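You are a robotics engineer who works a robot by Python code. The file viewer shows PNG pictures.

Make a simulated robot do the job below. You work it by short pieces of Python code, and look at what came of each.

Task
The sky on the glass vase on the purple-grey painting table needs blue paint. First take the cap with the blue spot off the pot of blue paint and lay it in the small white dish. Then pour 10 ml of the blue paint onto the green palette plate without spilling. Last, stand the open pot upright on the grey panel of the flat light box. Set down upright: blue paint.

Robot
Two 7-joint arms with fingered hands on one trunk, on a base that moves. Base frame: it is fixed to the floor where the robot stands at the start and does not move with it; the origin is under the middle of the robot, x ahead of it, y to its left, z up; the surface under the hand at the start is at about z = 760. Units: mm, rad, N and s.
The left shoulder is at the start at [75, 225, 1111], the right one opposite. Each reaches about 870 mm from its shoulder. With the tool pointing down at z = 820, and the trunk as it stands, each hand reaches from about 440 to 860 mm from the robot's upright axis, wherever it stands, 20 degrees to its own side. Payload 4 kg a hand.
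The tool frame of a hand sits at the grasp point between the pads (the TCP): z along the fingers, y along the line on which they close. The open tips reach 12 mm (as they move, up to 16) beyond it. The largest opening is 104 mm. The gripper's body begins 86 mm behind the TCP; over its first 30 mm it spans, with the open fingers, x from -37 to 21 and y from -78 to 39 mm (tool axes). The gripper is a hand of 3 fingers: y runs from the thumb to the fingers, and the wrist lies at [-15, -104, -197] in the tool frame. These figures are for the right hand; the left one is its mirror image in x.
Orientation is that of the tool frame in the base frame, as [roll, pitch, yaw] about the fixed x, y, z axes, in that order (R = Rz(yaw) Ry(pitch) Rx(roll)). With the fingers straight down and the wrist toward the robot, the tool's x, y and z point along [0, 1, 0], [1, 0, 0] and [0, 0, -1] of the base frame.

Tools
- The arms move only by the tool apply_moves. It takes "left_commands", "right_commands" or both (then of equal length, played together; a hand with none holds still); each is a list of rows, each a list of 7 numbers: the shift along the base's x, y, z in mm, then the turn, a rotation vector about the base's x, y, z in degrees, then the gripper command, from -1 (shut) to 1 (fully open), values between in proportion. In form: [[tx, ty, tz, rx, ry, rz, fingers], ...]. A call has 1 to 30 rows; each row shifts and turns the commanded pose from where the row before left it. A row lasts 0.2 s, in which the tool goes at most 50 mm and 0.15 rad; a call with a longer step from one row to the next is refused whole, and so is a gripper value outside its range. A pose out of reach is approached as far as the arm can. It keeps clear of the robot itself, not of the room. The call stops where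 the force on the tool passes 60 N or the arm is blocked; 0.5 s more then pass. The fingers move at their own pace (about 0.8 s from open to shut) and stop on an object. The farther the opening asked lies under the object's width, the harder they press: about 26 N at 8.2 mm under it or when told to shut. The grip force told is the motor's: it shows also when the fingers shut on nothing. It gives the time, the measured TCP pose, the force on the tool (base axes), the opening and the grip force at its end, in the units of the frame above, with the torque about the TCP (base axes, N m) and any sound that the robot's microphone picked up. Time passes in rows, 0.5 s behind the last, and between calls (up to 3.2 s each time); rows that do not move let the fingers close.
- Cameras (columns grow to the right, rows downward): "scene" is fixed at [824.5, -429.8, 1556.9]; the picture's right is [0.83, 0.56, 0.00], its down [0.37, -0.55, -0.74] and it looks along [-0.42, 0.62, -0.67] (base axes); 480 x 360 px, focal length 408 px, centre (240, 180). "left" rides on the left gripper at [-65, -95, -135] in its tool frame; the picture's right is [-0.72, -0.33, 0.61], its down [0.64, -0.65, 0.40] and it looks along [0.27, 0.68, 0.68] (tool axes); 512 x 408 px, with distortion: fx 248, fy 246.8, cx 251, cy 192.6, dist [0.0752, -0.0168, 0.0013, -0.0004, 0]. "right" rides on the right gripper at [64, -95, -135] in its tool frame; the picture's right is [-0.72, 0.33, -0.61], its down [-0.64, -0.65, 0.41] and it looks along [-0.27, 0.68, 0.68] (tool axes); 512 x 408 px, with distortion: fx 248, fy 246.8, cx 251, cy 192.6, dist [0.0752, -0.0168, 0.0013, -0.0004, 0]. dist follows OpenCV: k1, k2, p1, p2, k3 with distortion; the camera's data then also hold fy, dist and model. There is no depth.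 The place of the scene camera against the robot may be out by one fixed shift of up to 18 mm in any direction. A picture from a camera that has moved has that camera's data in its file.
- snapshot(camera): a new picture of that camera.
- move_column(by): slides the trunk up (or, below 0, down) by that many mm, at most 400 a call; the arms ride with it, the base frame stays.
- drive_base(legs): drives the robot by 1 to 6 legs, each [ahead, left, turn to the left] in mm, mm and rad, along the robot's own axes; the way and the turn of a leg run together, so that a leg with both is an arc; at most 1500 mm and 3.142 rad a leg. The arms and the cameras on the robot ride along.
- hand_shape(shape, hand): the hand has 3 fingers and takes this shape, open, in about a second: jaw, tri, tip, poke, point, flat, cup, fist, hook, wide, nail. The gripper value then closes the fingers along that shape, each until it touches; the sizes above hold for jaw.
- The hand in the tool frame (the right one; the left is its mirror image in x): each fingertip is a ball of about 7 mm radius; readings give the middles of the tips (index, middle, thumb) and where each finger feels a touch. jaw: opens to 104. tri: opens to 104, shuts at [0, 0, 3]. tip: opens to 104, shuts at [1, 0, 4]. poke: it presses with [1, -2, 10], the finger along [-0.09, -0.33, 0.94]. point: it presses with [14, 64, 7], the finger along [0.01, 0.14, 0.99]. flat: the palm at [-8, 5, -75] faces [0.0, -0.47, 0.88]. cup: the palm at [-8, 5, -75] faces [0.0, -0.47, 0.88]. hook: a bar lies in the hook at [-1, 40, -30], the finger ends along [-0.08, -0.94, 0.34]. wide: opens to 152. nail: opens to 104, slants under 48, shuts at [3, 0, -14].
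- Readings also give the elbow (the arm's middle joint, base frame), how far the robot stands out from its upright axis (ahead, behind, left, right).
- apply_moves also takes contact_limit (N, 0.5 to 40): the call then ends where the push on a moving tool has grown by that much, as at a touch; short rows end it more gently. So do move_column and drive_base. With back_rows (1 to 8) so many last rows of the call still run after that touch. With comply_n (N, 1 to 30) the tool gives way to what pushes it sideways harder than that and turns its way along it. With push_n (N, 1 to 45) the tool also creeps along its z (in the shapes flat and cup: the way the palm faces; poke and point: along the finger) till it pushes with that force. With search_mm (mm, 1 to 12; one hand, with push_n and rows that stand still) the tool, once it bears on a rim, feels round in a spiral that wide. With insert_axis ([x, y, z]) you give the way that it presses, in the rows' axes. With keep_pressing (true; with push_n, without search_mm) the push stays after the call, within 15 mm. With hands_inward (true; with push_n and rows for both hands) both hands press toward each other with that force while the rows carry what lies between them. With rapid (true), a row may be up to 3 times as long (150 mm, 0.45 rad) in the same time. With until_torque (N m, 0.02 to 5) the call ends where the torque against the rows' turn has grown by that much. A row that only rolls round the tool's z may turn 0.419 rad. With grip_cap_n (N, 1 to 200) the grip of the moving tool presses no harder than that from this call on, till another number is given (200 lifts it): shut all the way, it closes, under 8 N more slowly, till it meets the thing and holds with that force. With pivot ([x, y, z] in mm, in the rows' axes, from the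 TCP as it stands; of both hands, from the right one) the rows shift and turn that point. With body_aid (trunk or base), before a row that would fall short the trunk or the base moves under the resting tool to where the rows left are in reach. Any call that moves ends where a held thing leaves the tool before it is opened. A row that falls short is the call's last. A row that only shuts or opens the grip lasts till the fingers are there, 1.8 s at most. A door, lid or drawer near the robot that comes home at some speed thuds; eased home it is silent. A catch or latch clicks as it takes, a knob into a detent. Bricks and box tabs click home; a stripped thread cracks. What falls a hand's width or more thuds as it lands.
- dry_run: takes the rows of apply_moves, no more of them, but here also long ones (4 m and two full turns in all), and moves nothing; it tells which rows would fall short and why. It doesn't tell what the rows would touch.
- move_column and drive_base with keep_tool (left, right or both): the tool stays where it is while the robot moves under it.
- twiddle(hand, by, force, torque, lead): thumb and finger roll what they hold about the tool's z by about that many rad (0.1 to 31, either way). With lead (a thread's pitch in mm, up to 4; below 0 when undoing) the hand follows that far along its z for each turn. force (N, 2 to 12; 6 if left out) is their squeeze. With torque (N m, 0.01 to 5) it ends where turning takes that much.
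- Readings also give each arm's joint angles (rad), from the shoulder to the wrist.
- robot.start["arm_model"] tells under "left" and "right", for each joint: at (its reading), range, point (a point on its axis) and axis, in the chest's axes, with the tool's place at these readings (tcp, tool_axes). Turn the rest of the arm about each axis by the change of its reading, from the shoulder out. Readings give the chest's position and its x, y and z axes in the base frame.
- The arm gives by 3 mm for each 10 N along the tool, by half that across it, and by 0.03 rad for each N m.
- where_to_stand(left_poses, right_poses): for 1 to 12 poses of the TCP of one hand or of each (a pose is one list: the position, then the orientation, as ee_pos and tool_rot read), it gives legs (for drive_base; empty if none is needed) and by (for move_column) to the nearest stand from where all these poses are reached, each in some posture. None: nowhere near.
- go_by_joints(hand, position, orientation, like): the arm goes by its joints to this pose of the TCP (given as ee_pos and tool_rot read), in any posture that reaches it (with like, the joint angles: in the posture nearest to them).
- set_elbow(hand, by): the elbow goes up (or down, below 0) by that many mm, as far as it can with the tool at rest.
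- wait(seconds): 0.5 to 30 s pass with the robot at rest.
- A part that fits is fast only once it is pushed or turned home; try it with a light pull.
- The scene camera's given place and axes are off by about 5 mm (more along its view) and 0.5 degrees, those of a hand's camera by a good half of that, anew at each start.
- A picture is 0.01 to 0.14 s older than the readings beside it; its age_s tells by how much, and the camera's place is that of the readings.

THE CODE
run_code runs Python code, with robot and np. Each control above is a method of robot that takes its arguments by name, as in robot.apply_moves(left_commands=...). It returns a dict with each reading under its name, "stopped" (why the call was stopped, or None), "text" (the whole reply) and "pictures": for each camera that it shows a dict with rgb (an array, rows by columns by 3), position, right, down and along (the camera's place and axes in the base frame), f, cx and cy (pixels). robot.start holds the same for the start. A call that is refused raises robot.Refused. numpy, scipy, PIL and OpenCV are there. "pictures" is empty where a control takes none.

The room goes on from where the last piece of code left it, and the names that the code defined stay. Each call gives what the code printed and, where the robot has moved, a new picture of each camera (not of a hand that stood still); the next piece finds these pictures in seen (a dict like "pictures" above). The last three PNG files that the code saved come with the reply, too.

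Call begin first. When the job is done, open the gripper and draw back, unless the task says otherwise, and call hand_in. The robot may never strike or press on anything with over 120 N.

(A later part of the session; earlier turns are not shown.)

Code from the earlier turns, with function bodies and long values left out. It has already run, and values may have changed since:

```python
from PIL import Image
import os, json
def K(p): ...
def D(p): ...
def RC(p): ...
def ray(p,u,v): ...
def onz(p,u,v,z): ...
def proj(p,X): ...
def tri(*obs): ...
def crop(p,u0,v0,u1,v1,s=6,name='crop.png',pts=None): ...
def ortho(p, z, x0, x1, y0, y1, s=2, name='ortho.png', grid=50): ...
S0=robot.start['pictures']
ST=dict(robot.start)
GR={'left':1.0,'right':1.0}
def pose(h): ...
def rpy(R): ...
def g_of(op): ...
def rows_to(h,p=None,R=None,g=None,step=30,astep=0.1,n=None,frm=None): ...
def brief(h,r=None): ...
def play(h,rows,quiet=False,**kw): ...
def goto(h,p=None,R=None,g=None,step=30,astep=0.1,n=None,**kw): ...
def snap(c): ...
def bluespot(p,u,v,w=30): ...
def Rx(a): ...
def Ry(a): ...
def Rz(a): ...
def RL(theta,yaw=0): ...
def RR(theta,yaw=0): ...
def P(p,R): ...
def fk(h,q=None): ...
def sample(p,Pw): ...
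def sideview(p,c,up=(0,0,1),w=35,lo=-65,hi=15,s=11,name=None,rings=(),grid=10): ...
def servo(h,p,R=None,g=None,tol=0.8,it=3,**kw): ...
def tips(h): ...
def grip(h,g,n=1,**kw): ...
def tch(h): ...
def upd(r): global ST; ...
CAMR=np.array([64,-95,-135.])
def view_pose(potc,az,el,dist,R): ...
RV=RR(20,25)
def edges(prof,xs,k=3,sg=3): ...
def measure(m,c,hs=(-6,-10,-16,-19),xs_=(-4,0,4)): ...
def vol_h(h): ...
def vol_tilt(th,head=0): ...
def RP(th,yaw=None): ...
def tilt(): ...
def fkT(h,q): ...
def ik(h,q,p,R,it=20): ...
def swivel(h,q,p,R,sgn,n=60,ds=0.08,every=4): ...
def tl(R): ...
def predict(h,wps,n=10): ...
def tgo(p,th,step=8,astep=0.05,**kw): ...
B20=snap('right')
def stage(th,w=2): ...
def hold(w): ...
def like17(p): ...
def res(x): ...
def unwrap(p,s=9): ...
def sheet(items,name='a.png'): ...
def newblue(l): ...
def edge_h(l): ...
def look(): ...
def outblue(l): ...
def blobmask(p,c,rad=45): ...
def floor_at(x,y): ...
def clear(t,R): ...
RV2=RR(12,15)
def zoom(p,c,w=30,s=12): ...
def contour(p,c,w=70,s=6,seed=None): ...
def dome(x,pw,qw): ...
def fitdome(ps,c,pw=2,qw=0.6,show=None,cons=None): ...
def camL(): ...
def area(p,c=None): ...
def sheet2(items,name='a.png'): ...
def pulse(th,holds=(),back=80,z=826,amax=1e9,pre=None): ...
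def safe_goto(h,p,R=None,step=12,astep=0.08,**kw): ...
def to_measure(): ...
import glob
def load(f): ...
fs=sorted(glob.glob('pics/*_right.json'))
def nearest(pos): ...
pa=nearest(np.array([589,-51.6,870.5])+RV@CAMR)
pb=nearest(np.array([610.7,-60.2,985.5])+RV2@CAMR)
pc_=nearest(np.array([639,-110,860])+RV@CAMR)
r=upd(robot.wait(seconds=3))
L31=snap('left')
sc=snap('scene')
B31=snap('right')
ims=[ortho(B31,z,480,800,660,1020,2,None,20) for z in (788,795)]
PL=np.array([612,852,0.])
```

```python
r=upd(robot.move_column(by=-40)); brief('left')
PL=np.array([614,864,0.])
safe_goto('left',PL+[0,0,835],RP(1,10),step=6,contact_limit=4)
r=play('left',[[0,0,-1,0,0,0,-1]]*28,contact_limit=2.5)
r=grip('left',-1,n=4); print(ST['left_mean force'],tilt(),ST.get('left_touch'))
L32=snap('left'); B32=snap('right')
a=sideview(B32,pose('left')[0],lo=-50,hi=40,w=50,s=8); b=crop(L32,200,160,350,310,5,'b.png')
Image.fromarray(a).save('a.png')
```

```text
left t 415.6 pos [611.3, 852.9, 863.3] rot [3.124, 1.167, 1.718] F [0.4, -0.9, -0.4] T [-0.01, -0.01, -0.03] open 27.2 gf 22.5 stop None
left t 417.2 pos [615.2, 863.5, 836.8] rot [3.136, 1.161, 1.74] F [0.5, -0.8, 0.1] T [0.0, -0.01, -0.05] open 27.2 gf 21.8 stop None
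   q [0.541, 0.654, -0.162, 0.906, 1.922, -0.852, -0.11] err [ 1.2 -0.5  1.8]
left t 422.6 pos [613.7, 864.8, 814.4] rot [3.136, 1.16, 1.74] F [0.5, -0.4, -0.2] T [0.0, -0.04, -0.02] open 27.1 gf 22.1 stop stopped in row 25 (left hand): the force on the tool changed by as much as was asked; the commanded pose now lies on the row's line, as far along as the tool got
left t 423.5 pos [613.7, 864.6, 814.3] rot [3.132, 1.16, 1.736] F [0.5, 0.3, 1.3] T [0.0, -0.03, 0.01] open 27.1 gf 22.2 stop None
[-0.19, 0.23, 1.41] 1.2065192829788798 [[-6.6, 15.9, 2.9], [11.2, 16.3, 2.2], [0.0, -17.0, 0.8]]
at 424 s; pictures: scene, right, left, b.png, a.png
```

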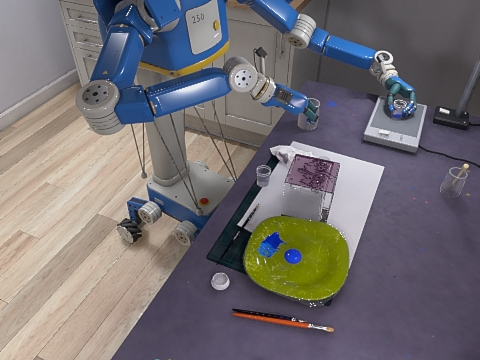

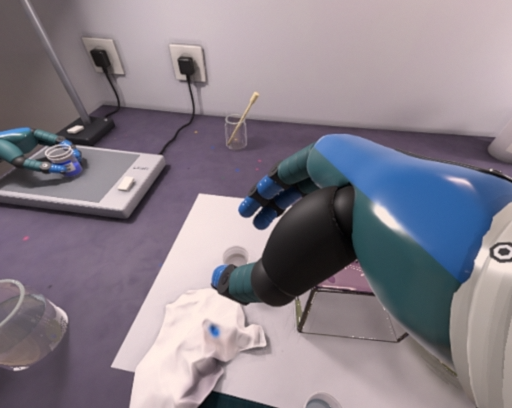

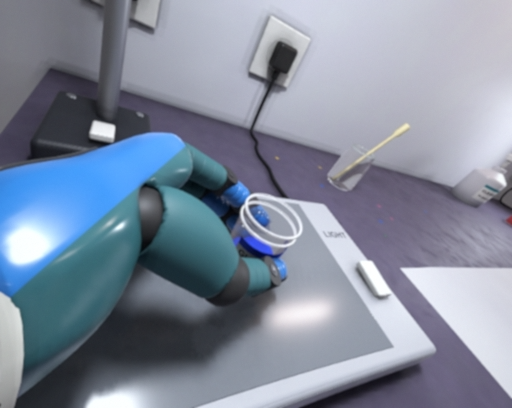

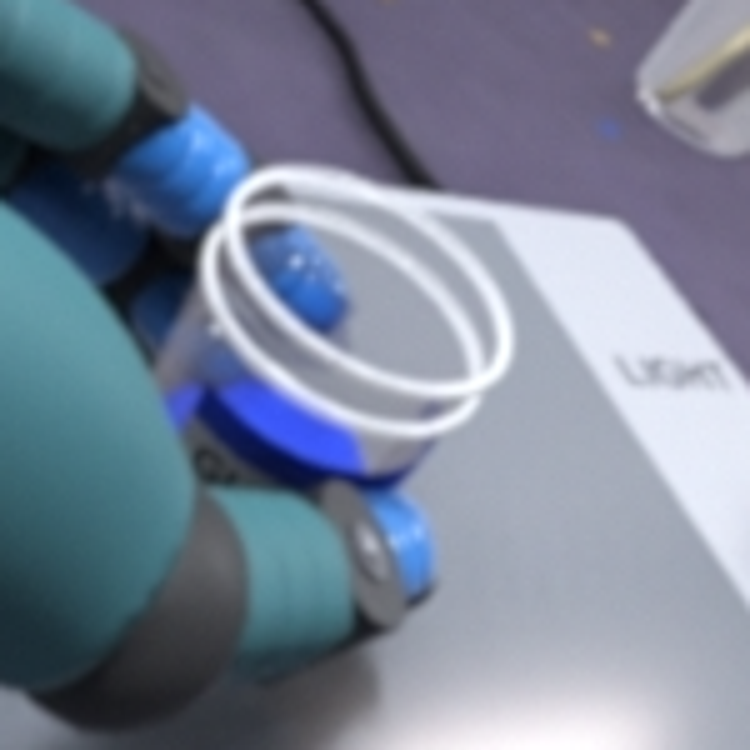

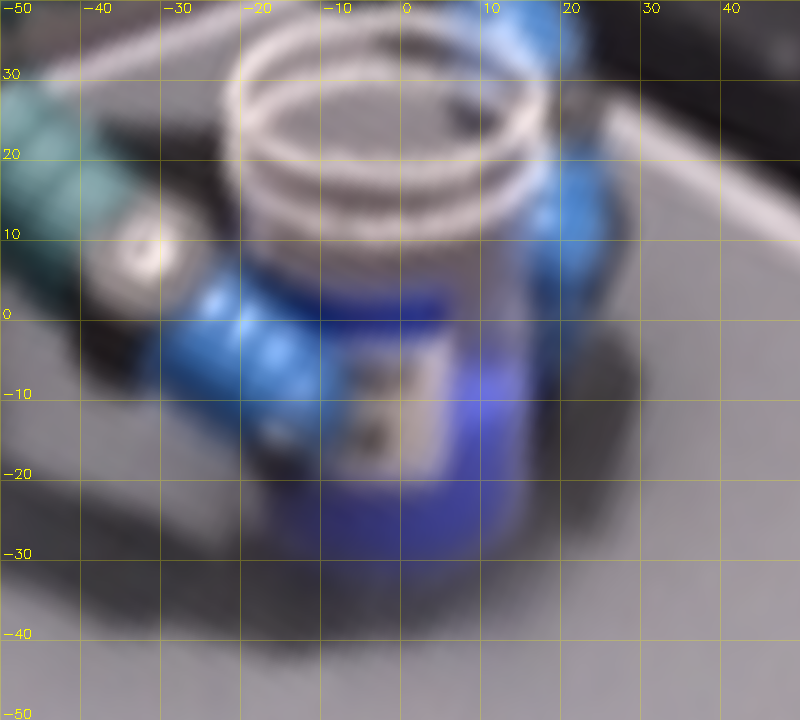

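```python
play('left',[[0,0,0,0,0,0,g_of(o)] for o in (24,28,32,36,42,52,64,72)])
print(ST.get('left_touch'))
L33=snap('left')
zt=pose('left')[1][:,2]; d=-zt*6+[0,0,1.0]
r=play('left',[list(d)+[0,0,0,GR['left']]]*11,contact_limit=4)
r=play('left',[[-4,0,12,0,0,0,GR['left']]]*6)
upd(robot.wait(seconds=1.5))
L34=snap('left'); B34=snap('right')
crop(L33,200,160,350,310,5,'b.png');
crop(B34,0,100,180,240,6,'a.png');
```

```text
left t 426.5 pos [614.0, 864.3, 814.1] rot [3.136, 1.16, 1.74] F [0.3, 0.5, 0.1] T [-0.02, -0.01, 0.0] open 70.1 gf 0.0 stop None
None
left t 429.7 pos [603.5, 924.2, 849.7] rot [3.136, 1.16, 1.74] F [0.6, 0.9, 0.2] T [0.0, 0.01, 0.01] open 70.0 gf 0.0 stop None
left t 431.3 pos [579.4, 922.3, 922.1] rot [3.136, 1.16, 1.742] F [-0.3, -0.1, -0.2] T [0.02, -0.01, 0.03] open 71.0 gf 0.1 stop None
at 433 s; pictures: scene, left, b.png, a.png
```

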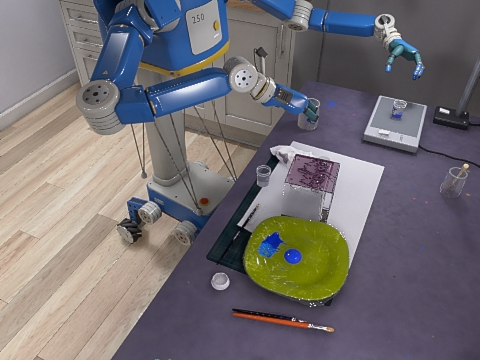

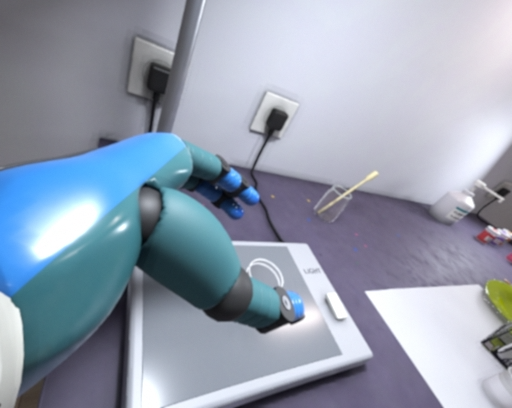

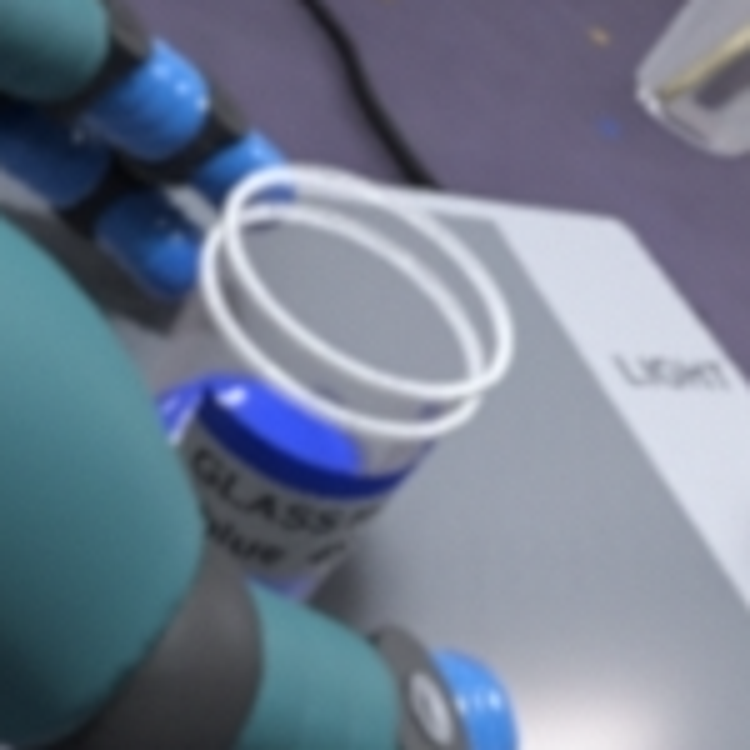

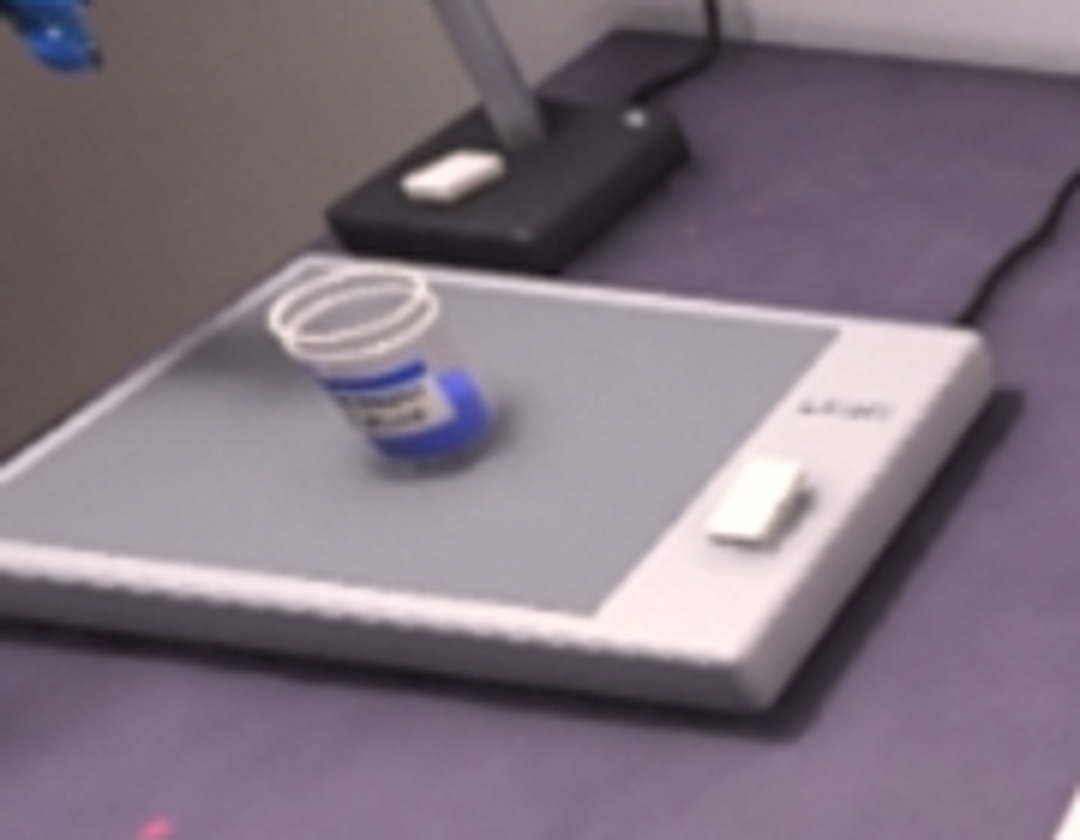

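```python
safe_goto('left',[585,945,850],None,step=10,contact_limit=4)
grip('left',1.0); upd(robot.wait(seconds=1))
L35=snap('left'); B35=snap('right')
PC=np.array([614,864,789.])
a=sideview(L35,PC,lo=-20,hi=70,w=35,s=10,grid=5,rings=[(1.3,15.8,(255,0,0)),(9.8,16,(0,255,0)),(50,18.2,(255,0,255))])
b=sideview(B35,PC,lo=-20,hi=70,w=35,s=10,grid=5,rings=[(1.3,15.8,(255,0,0)),(9.8,16,(0,255,0)),(50,18.2,(255,0,255))])
Image.fromarray(np.hstack([a,b])).save('a.png')
```

```text
left t 436.3 pos [583.3, 945.8, 851.7] rot [3.136, 1.161, 1.74] F [0.2, 0.4, 0.7] T [0.01, -0.01, 0.02] open 71.0 gf 0.0 stop None
   q [0.506, 0.749, -0.052, 0.833, 1.972, -1.018, -0.183] err [-1.7  0.8  1.7]
left t 437.2 pos [583.0, 945.9, 851.6] rot [3.136, 1.16, 1.74] F [-0.6, -0.4, 0.0] T [-0.04, -0.02, -0.03] open 103.0 gf 0.0 stop None
at 438 s; pictures: scene, left, a.png
```

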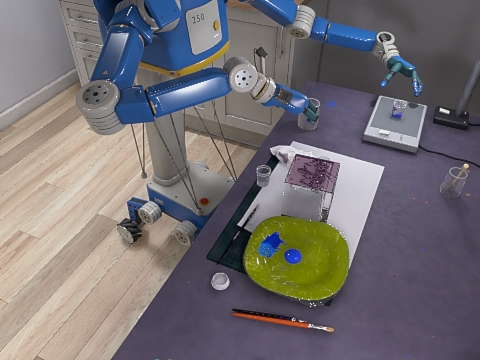

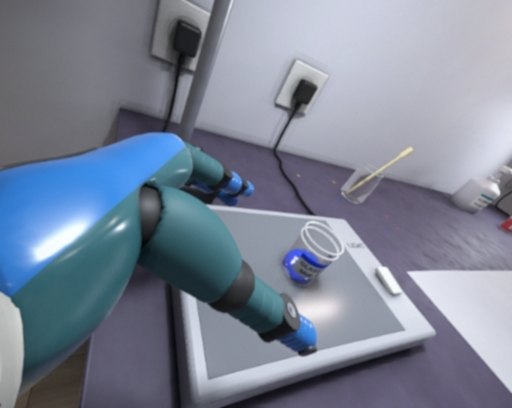

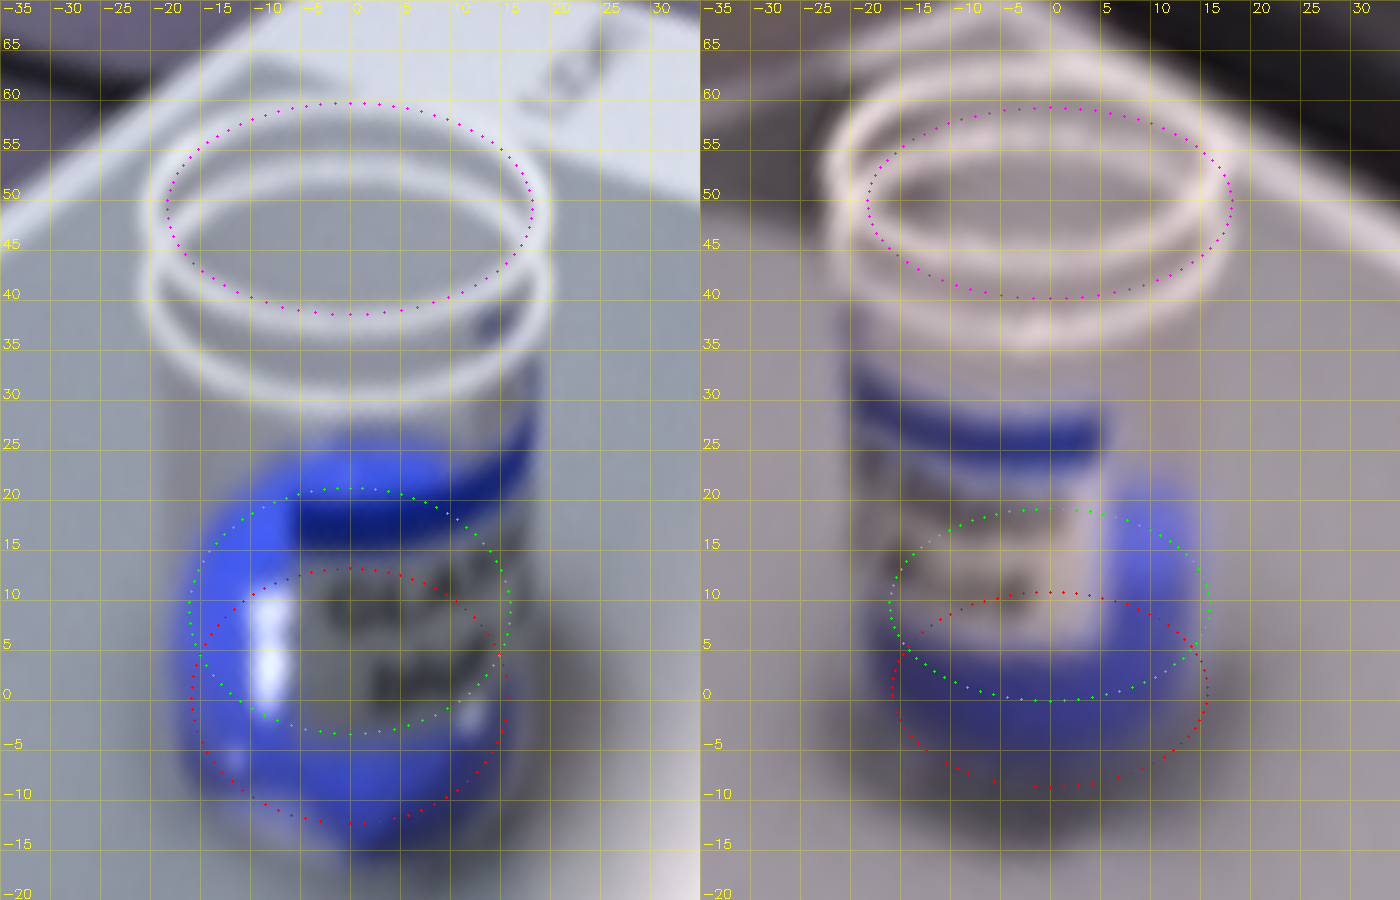

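```python
safe_goto('left',[560,950,930],None,step=15)
upd(robot.move_column(by=60))
safe_goto('left',[440,930,1000],None,step=20)
grip('right',1.0)
upd(robot.wait(seconds=3)); brief('left'); brief('right')
sc=snap('scene')
A=np.array(Image.fromarray(S0['scene']['rgb']).crop((170,70,480,360)).resize((775,725),Image.BICUBIC)); B=np.array(Image.fromarray(sc['rgb']).crop((170,70,480,360)).resize((775,725),Image.BICUBIC))
Image.fromarray(np.hstack([A,B])).save('a.png')
crop(snap('left'),230,100,512,408,4,'b.png');
```

```text
left t 439.8 pos [559.7, 951.1, 930.1] rot [3.136, 1.16, 1.742] F [-1.4, -0.5, 0.8] T [0.0, 0.03, 0.03] open 103.0 gf 0.2 stop None
   q [0.387, 0.902, -0.038, 1.166, 1.974, -0.967, 0.082] err [-0.3  1.1  0.1]
left t 443.0 pos [440.7, 928.4, 1002.2] rot [3.132, 1.16, 1.738] F [0.5, 0.4, 0.5] T [0.0, 0.01, -0.01] open 103.0 gf 0.2 stop None
   q [-0.084, 0.998, 0.154, 1.693, 2.012, -0.831, 0.227] err [ 0.7 -1.6  2.2]
right t 444.1 pos [450.7, 438.2, 1030.8] rot [-3.137, -0.699, 1.572] F [0.5, 0.4, 0.0] T [-0.02, 0.0, -0.01] open 103.3 gf 0.0 stop None
left t 447.1 pos [440.5, 928.5, 1001.8] rot [3.136, 1.16, 1.74] F [-0.3, -0.1, 0.3] T [-0.01, -0.01, -0.01] open 103.0 gf 0.2 stop None
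right t 447.1 pos [450.8, 438.3, 1030.8] rot [-3.137, -0.699, 1.572] F [0.2, -1.0, 0.1] T [0.04, -0.04, 0.02] open 103.3 gf 0.0 stop None
at 447 s; pictures: scene, right, left, a.png, b.png
```

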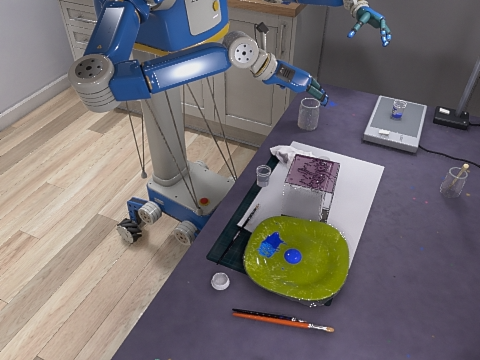

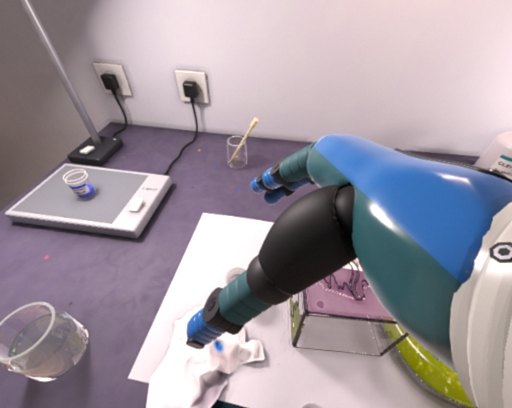

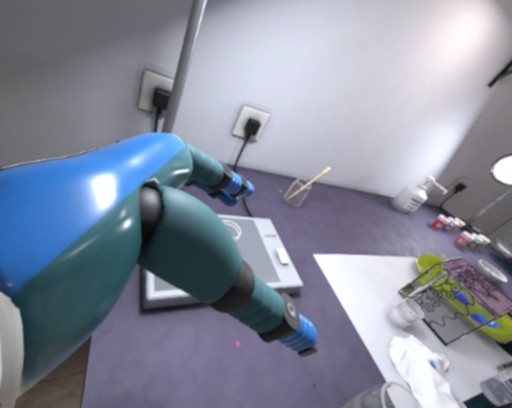

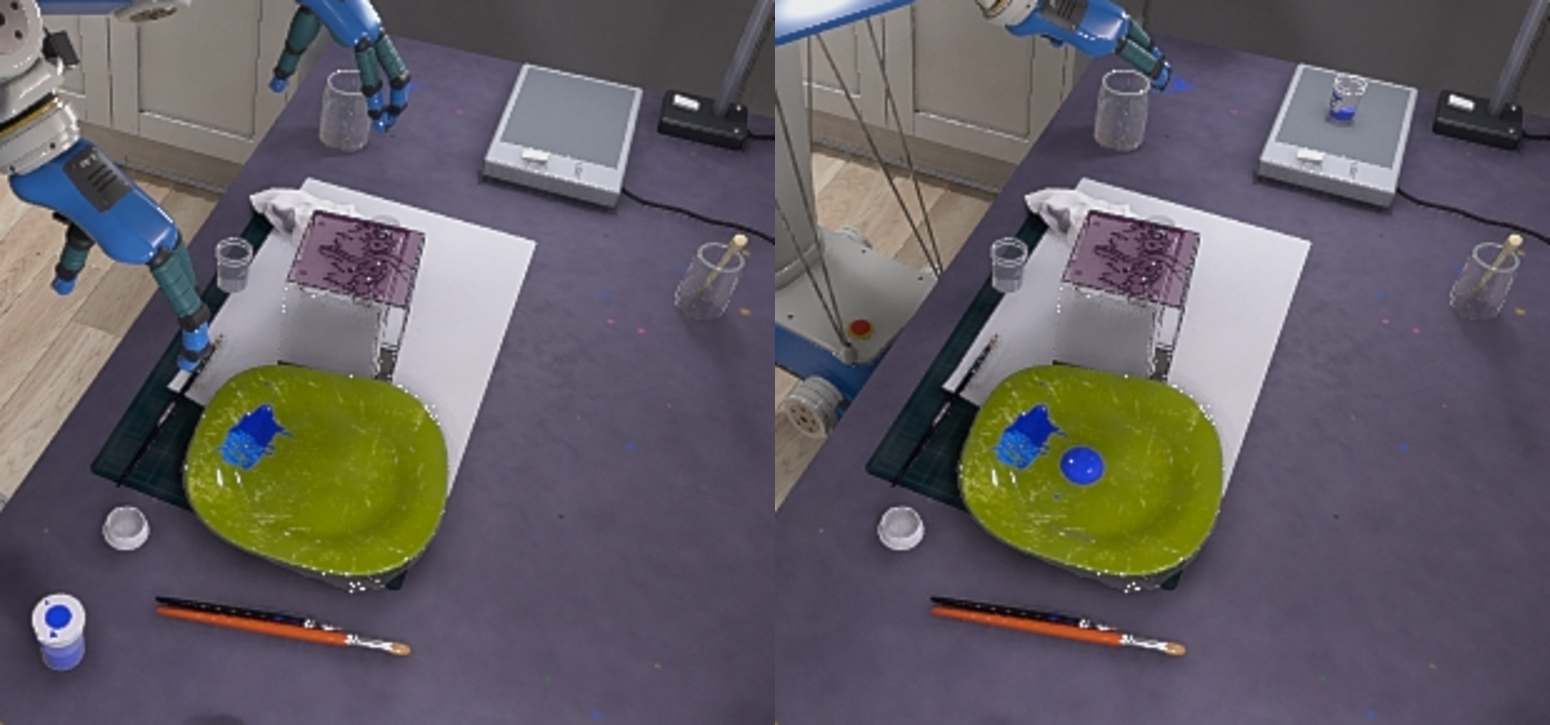

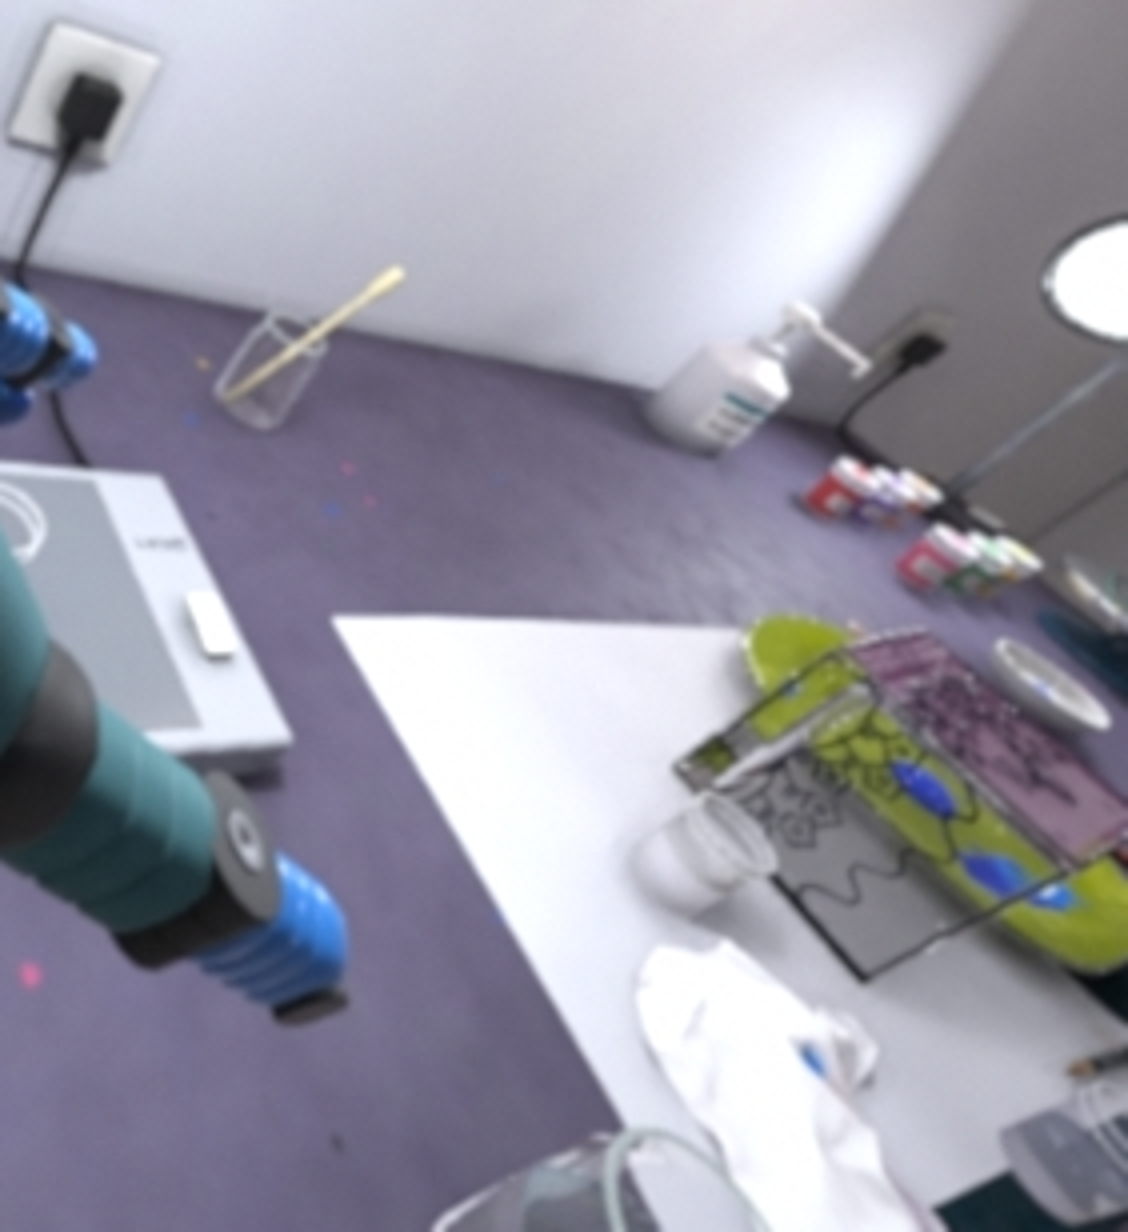

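Request:
hand_in()

```text
Handed in.
```

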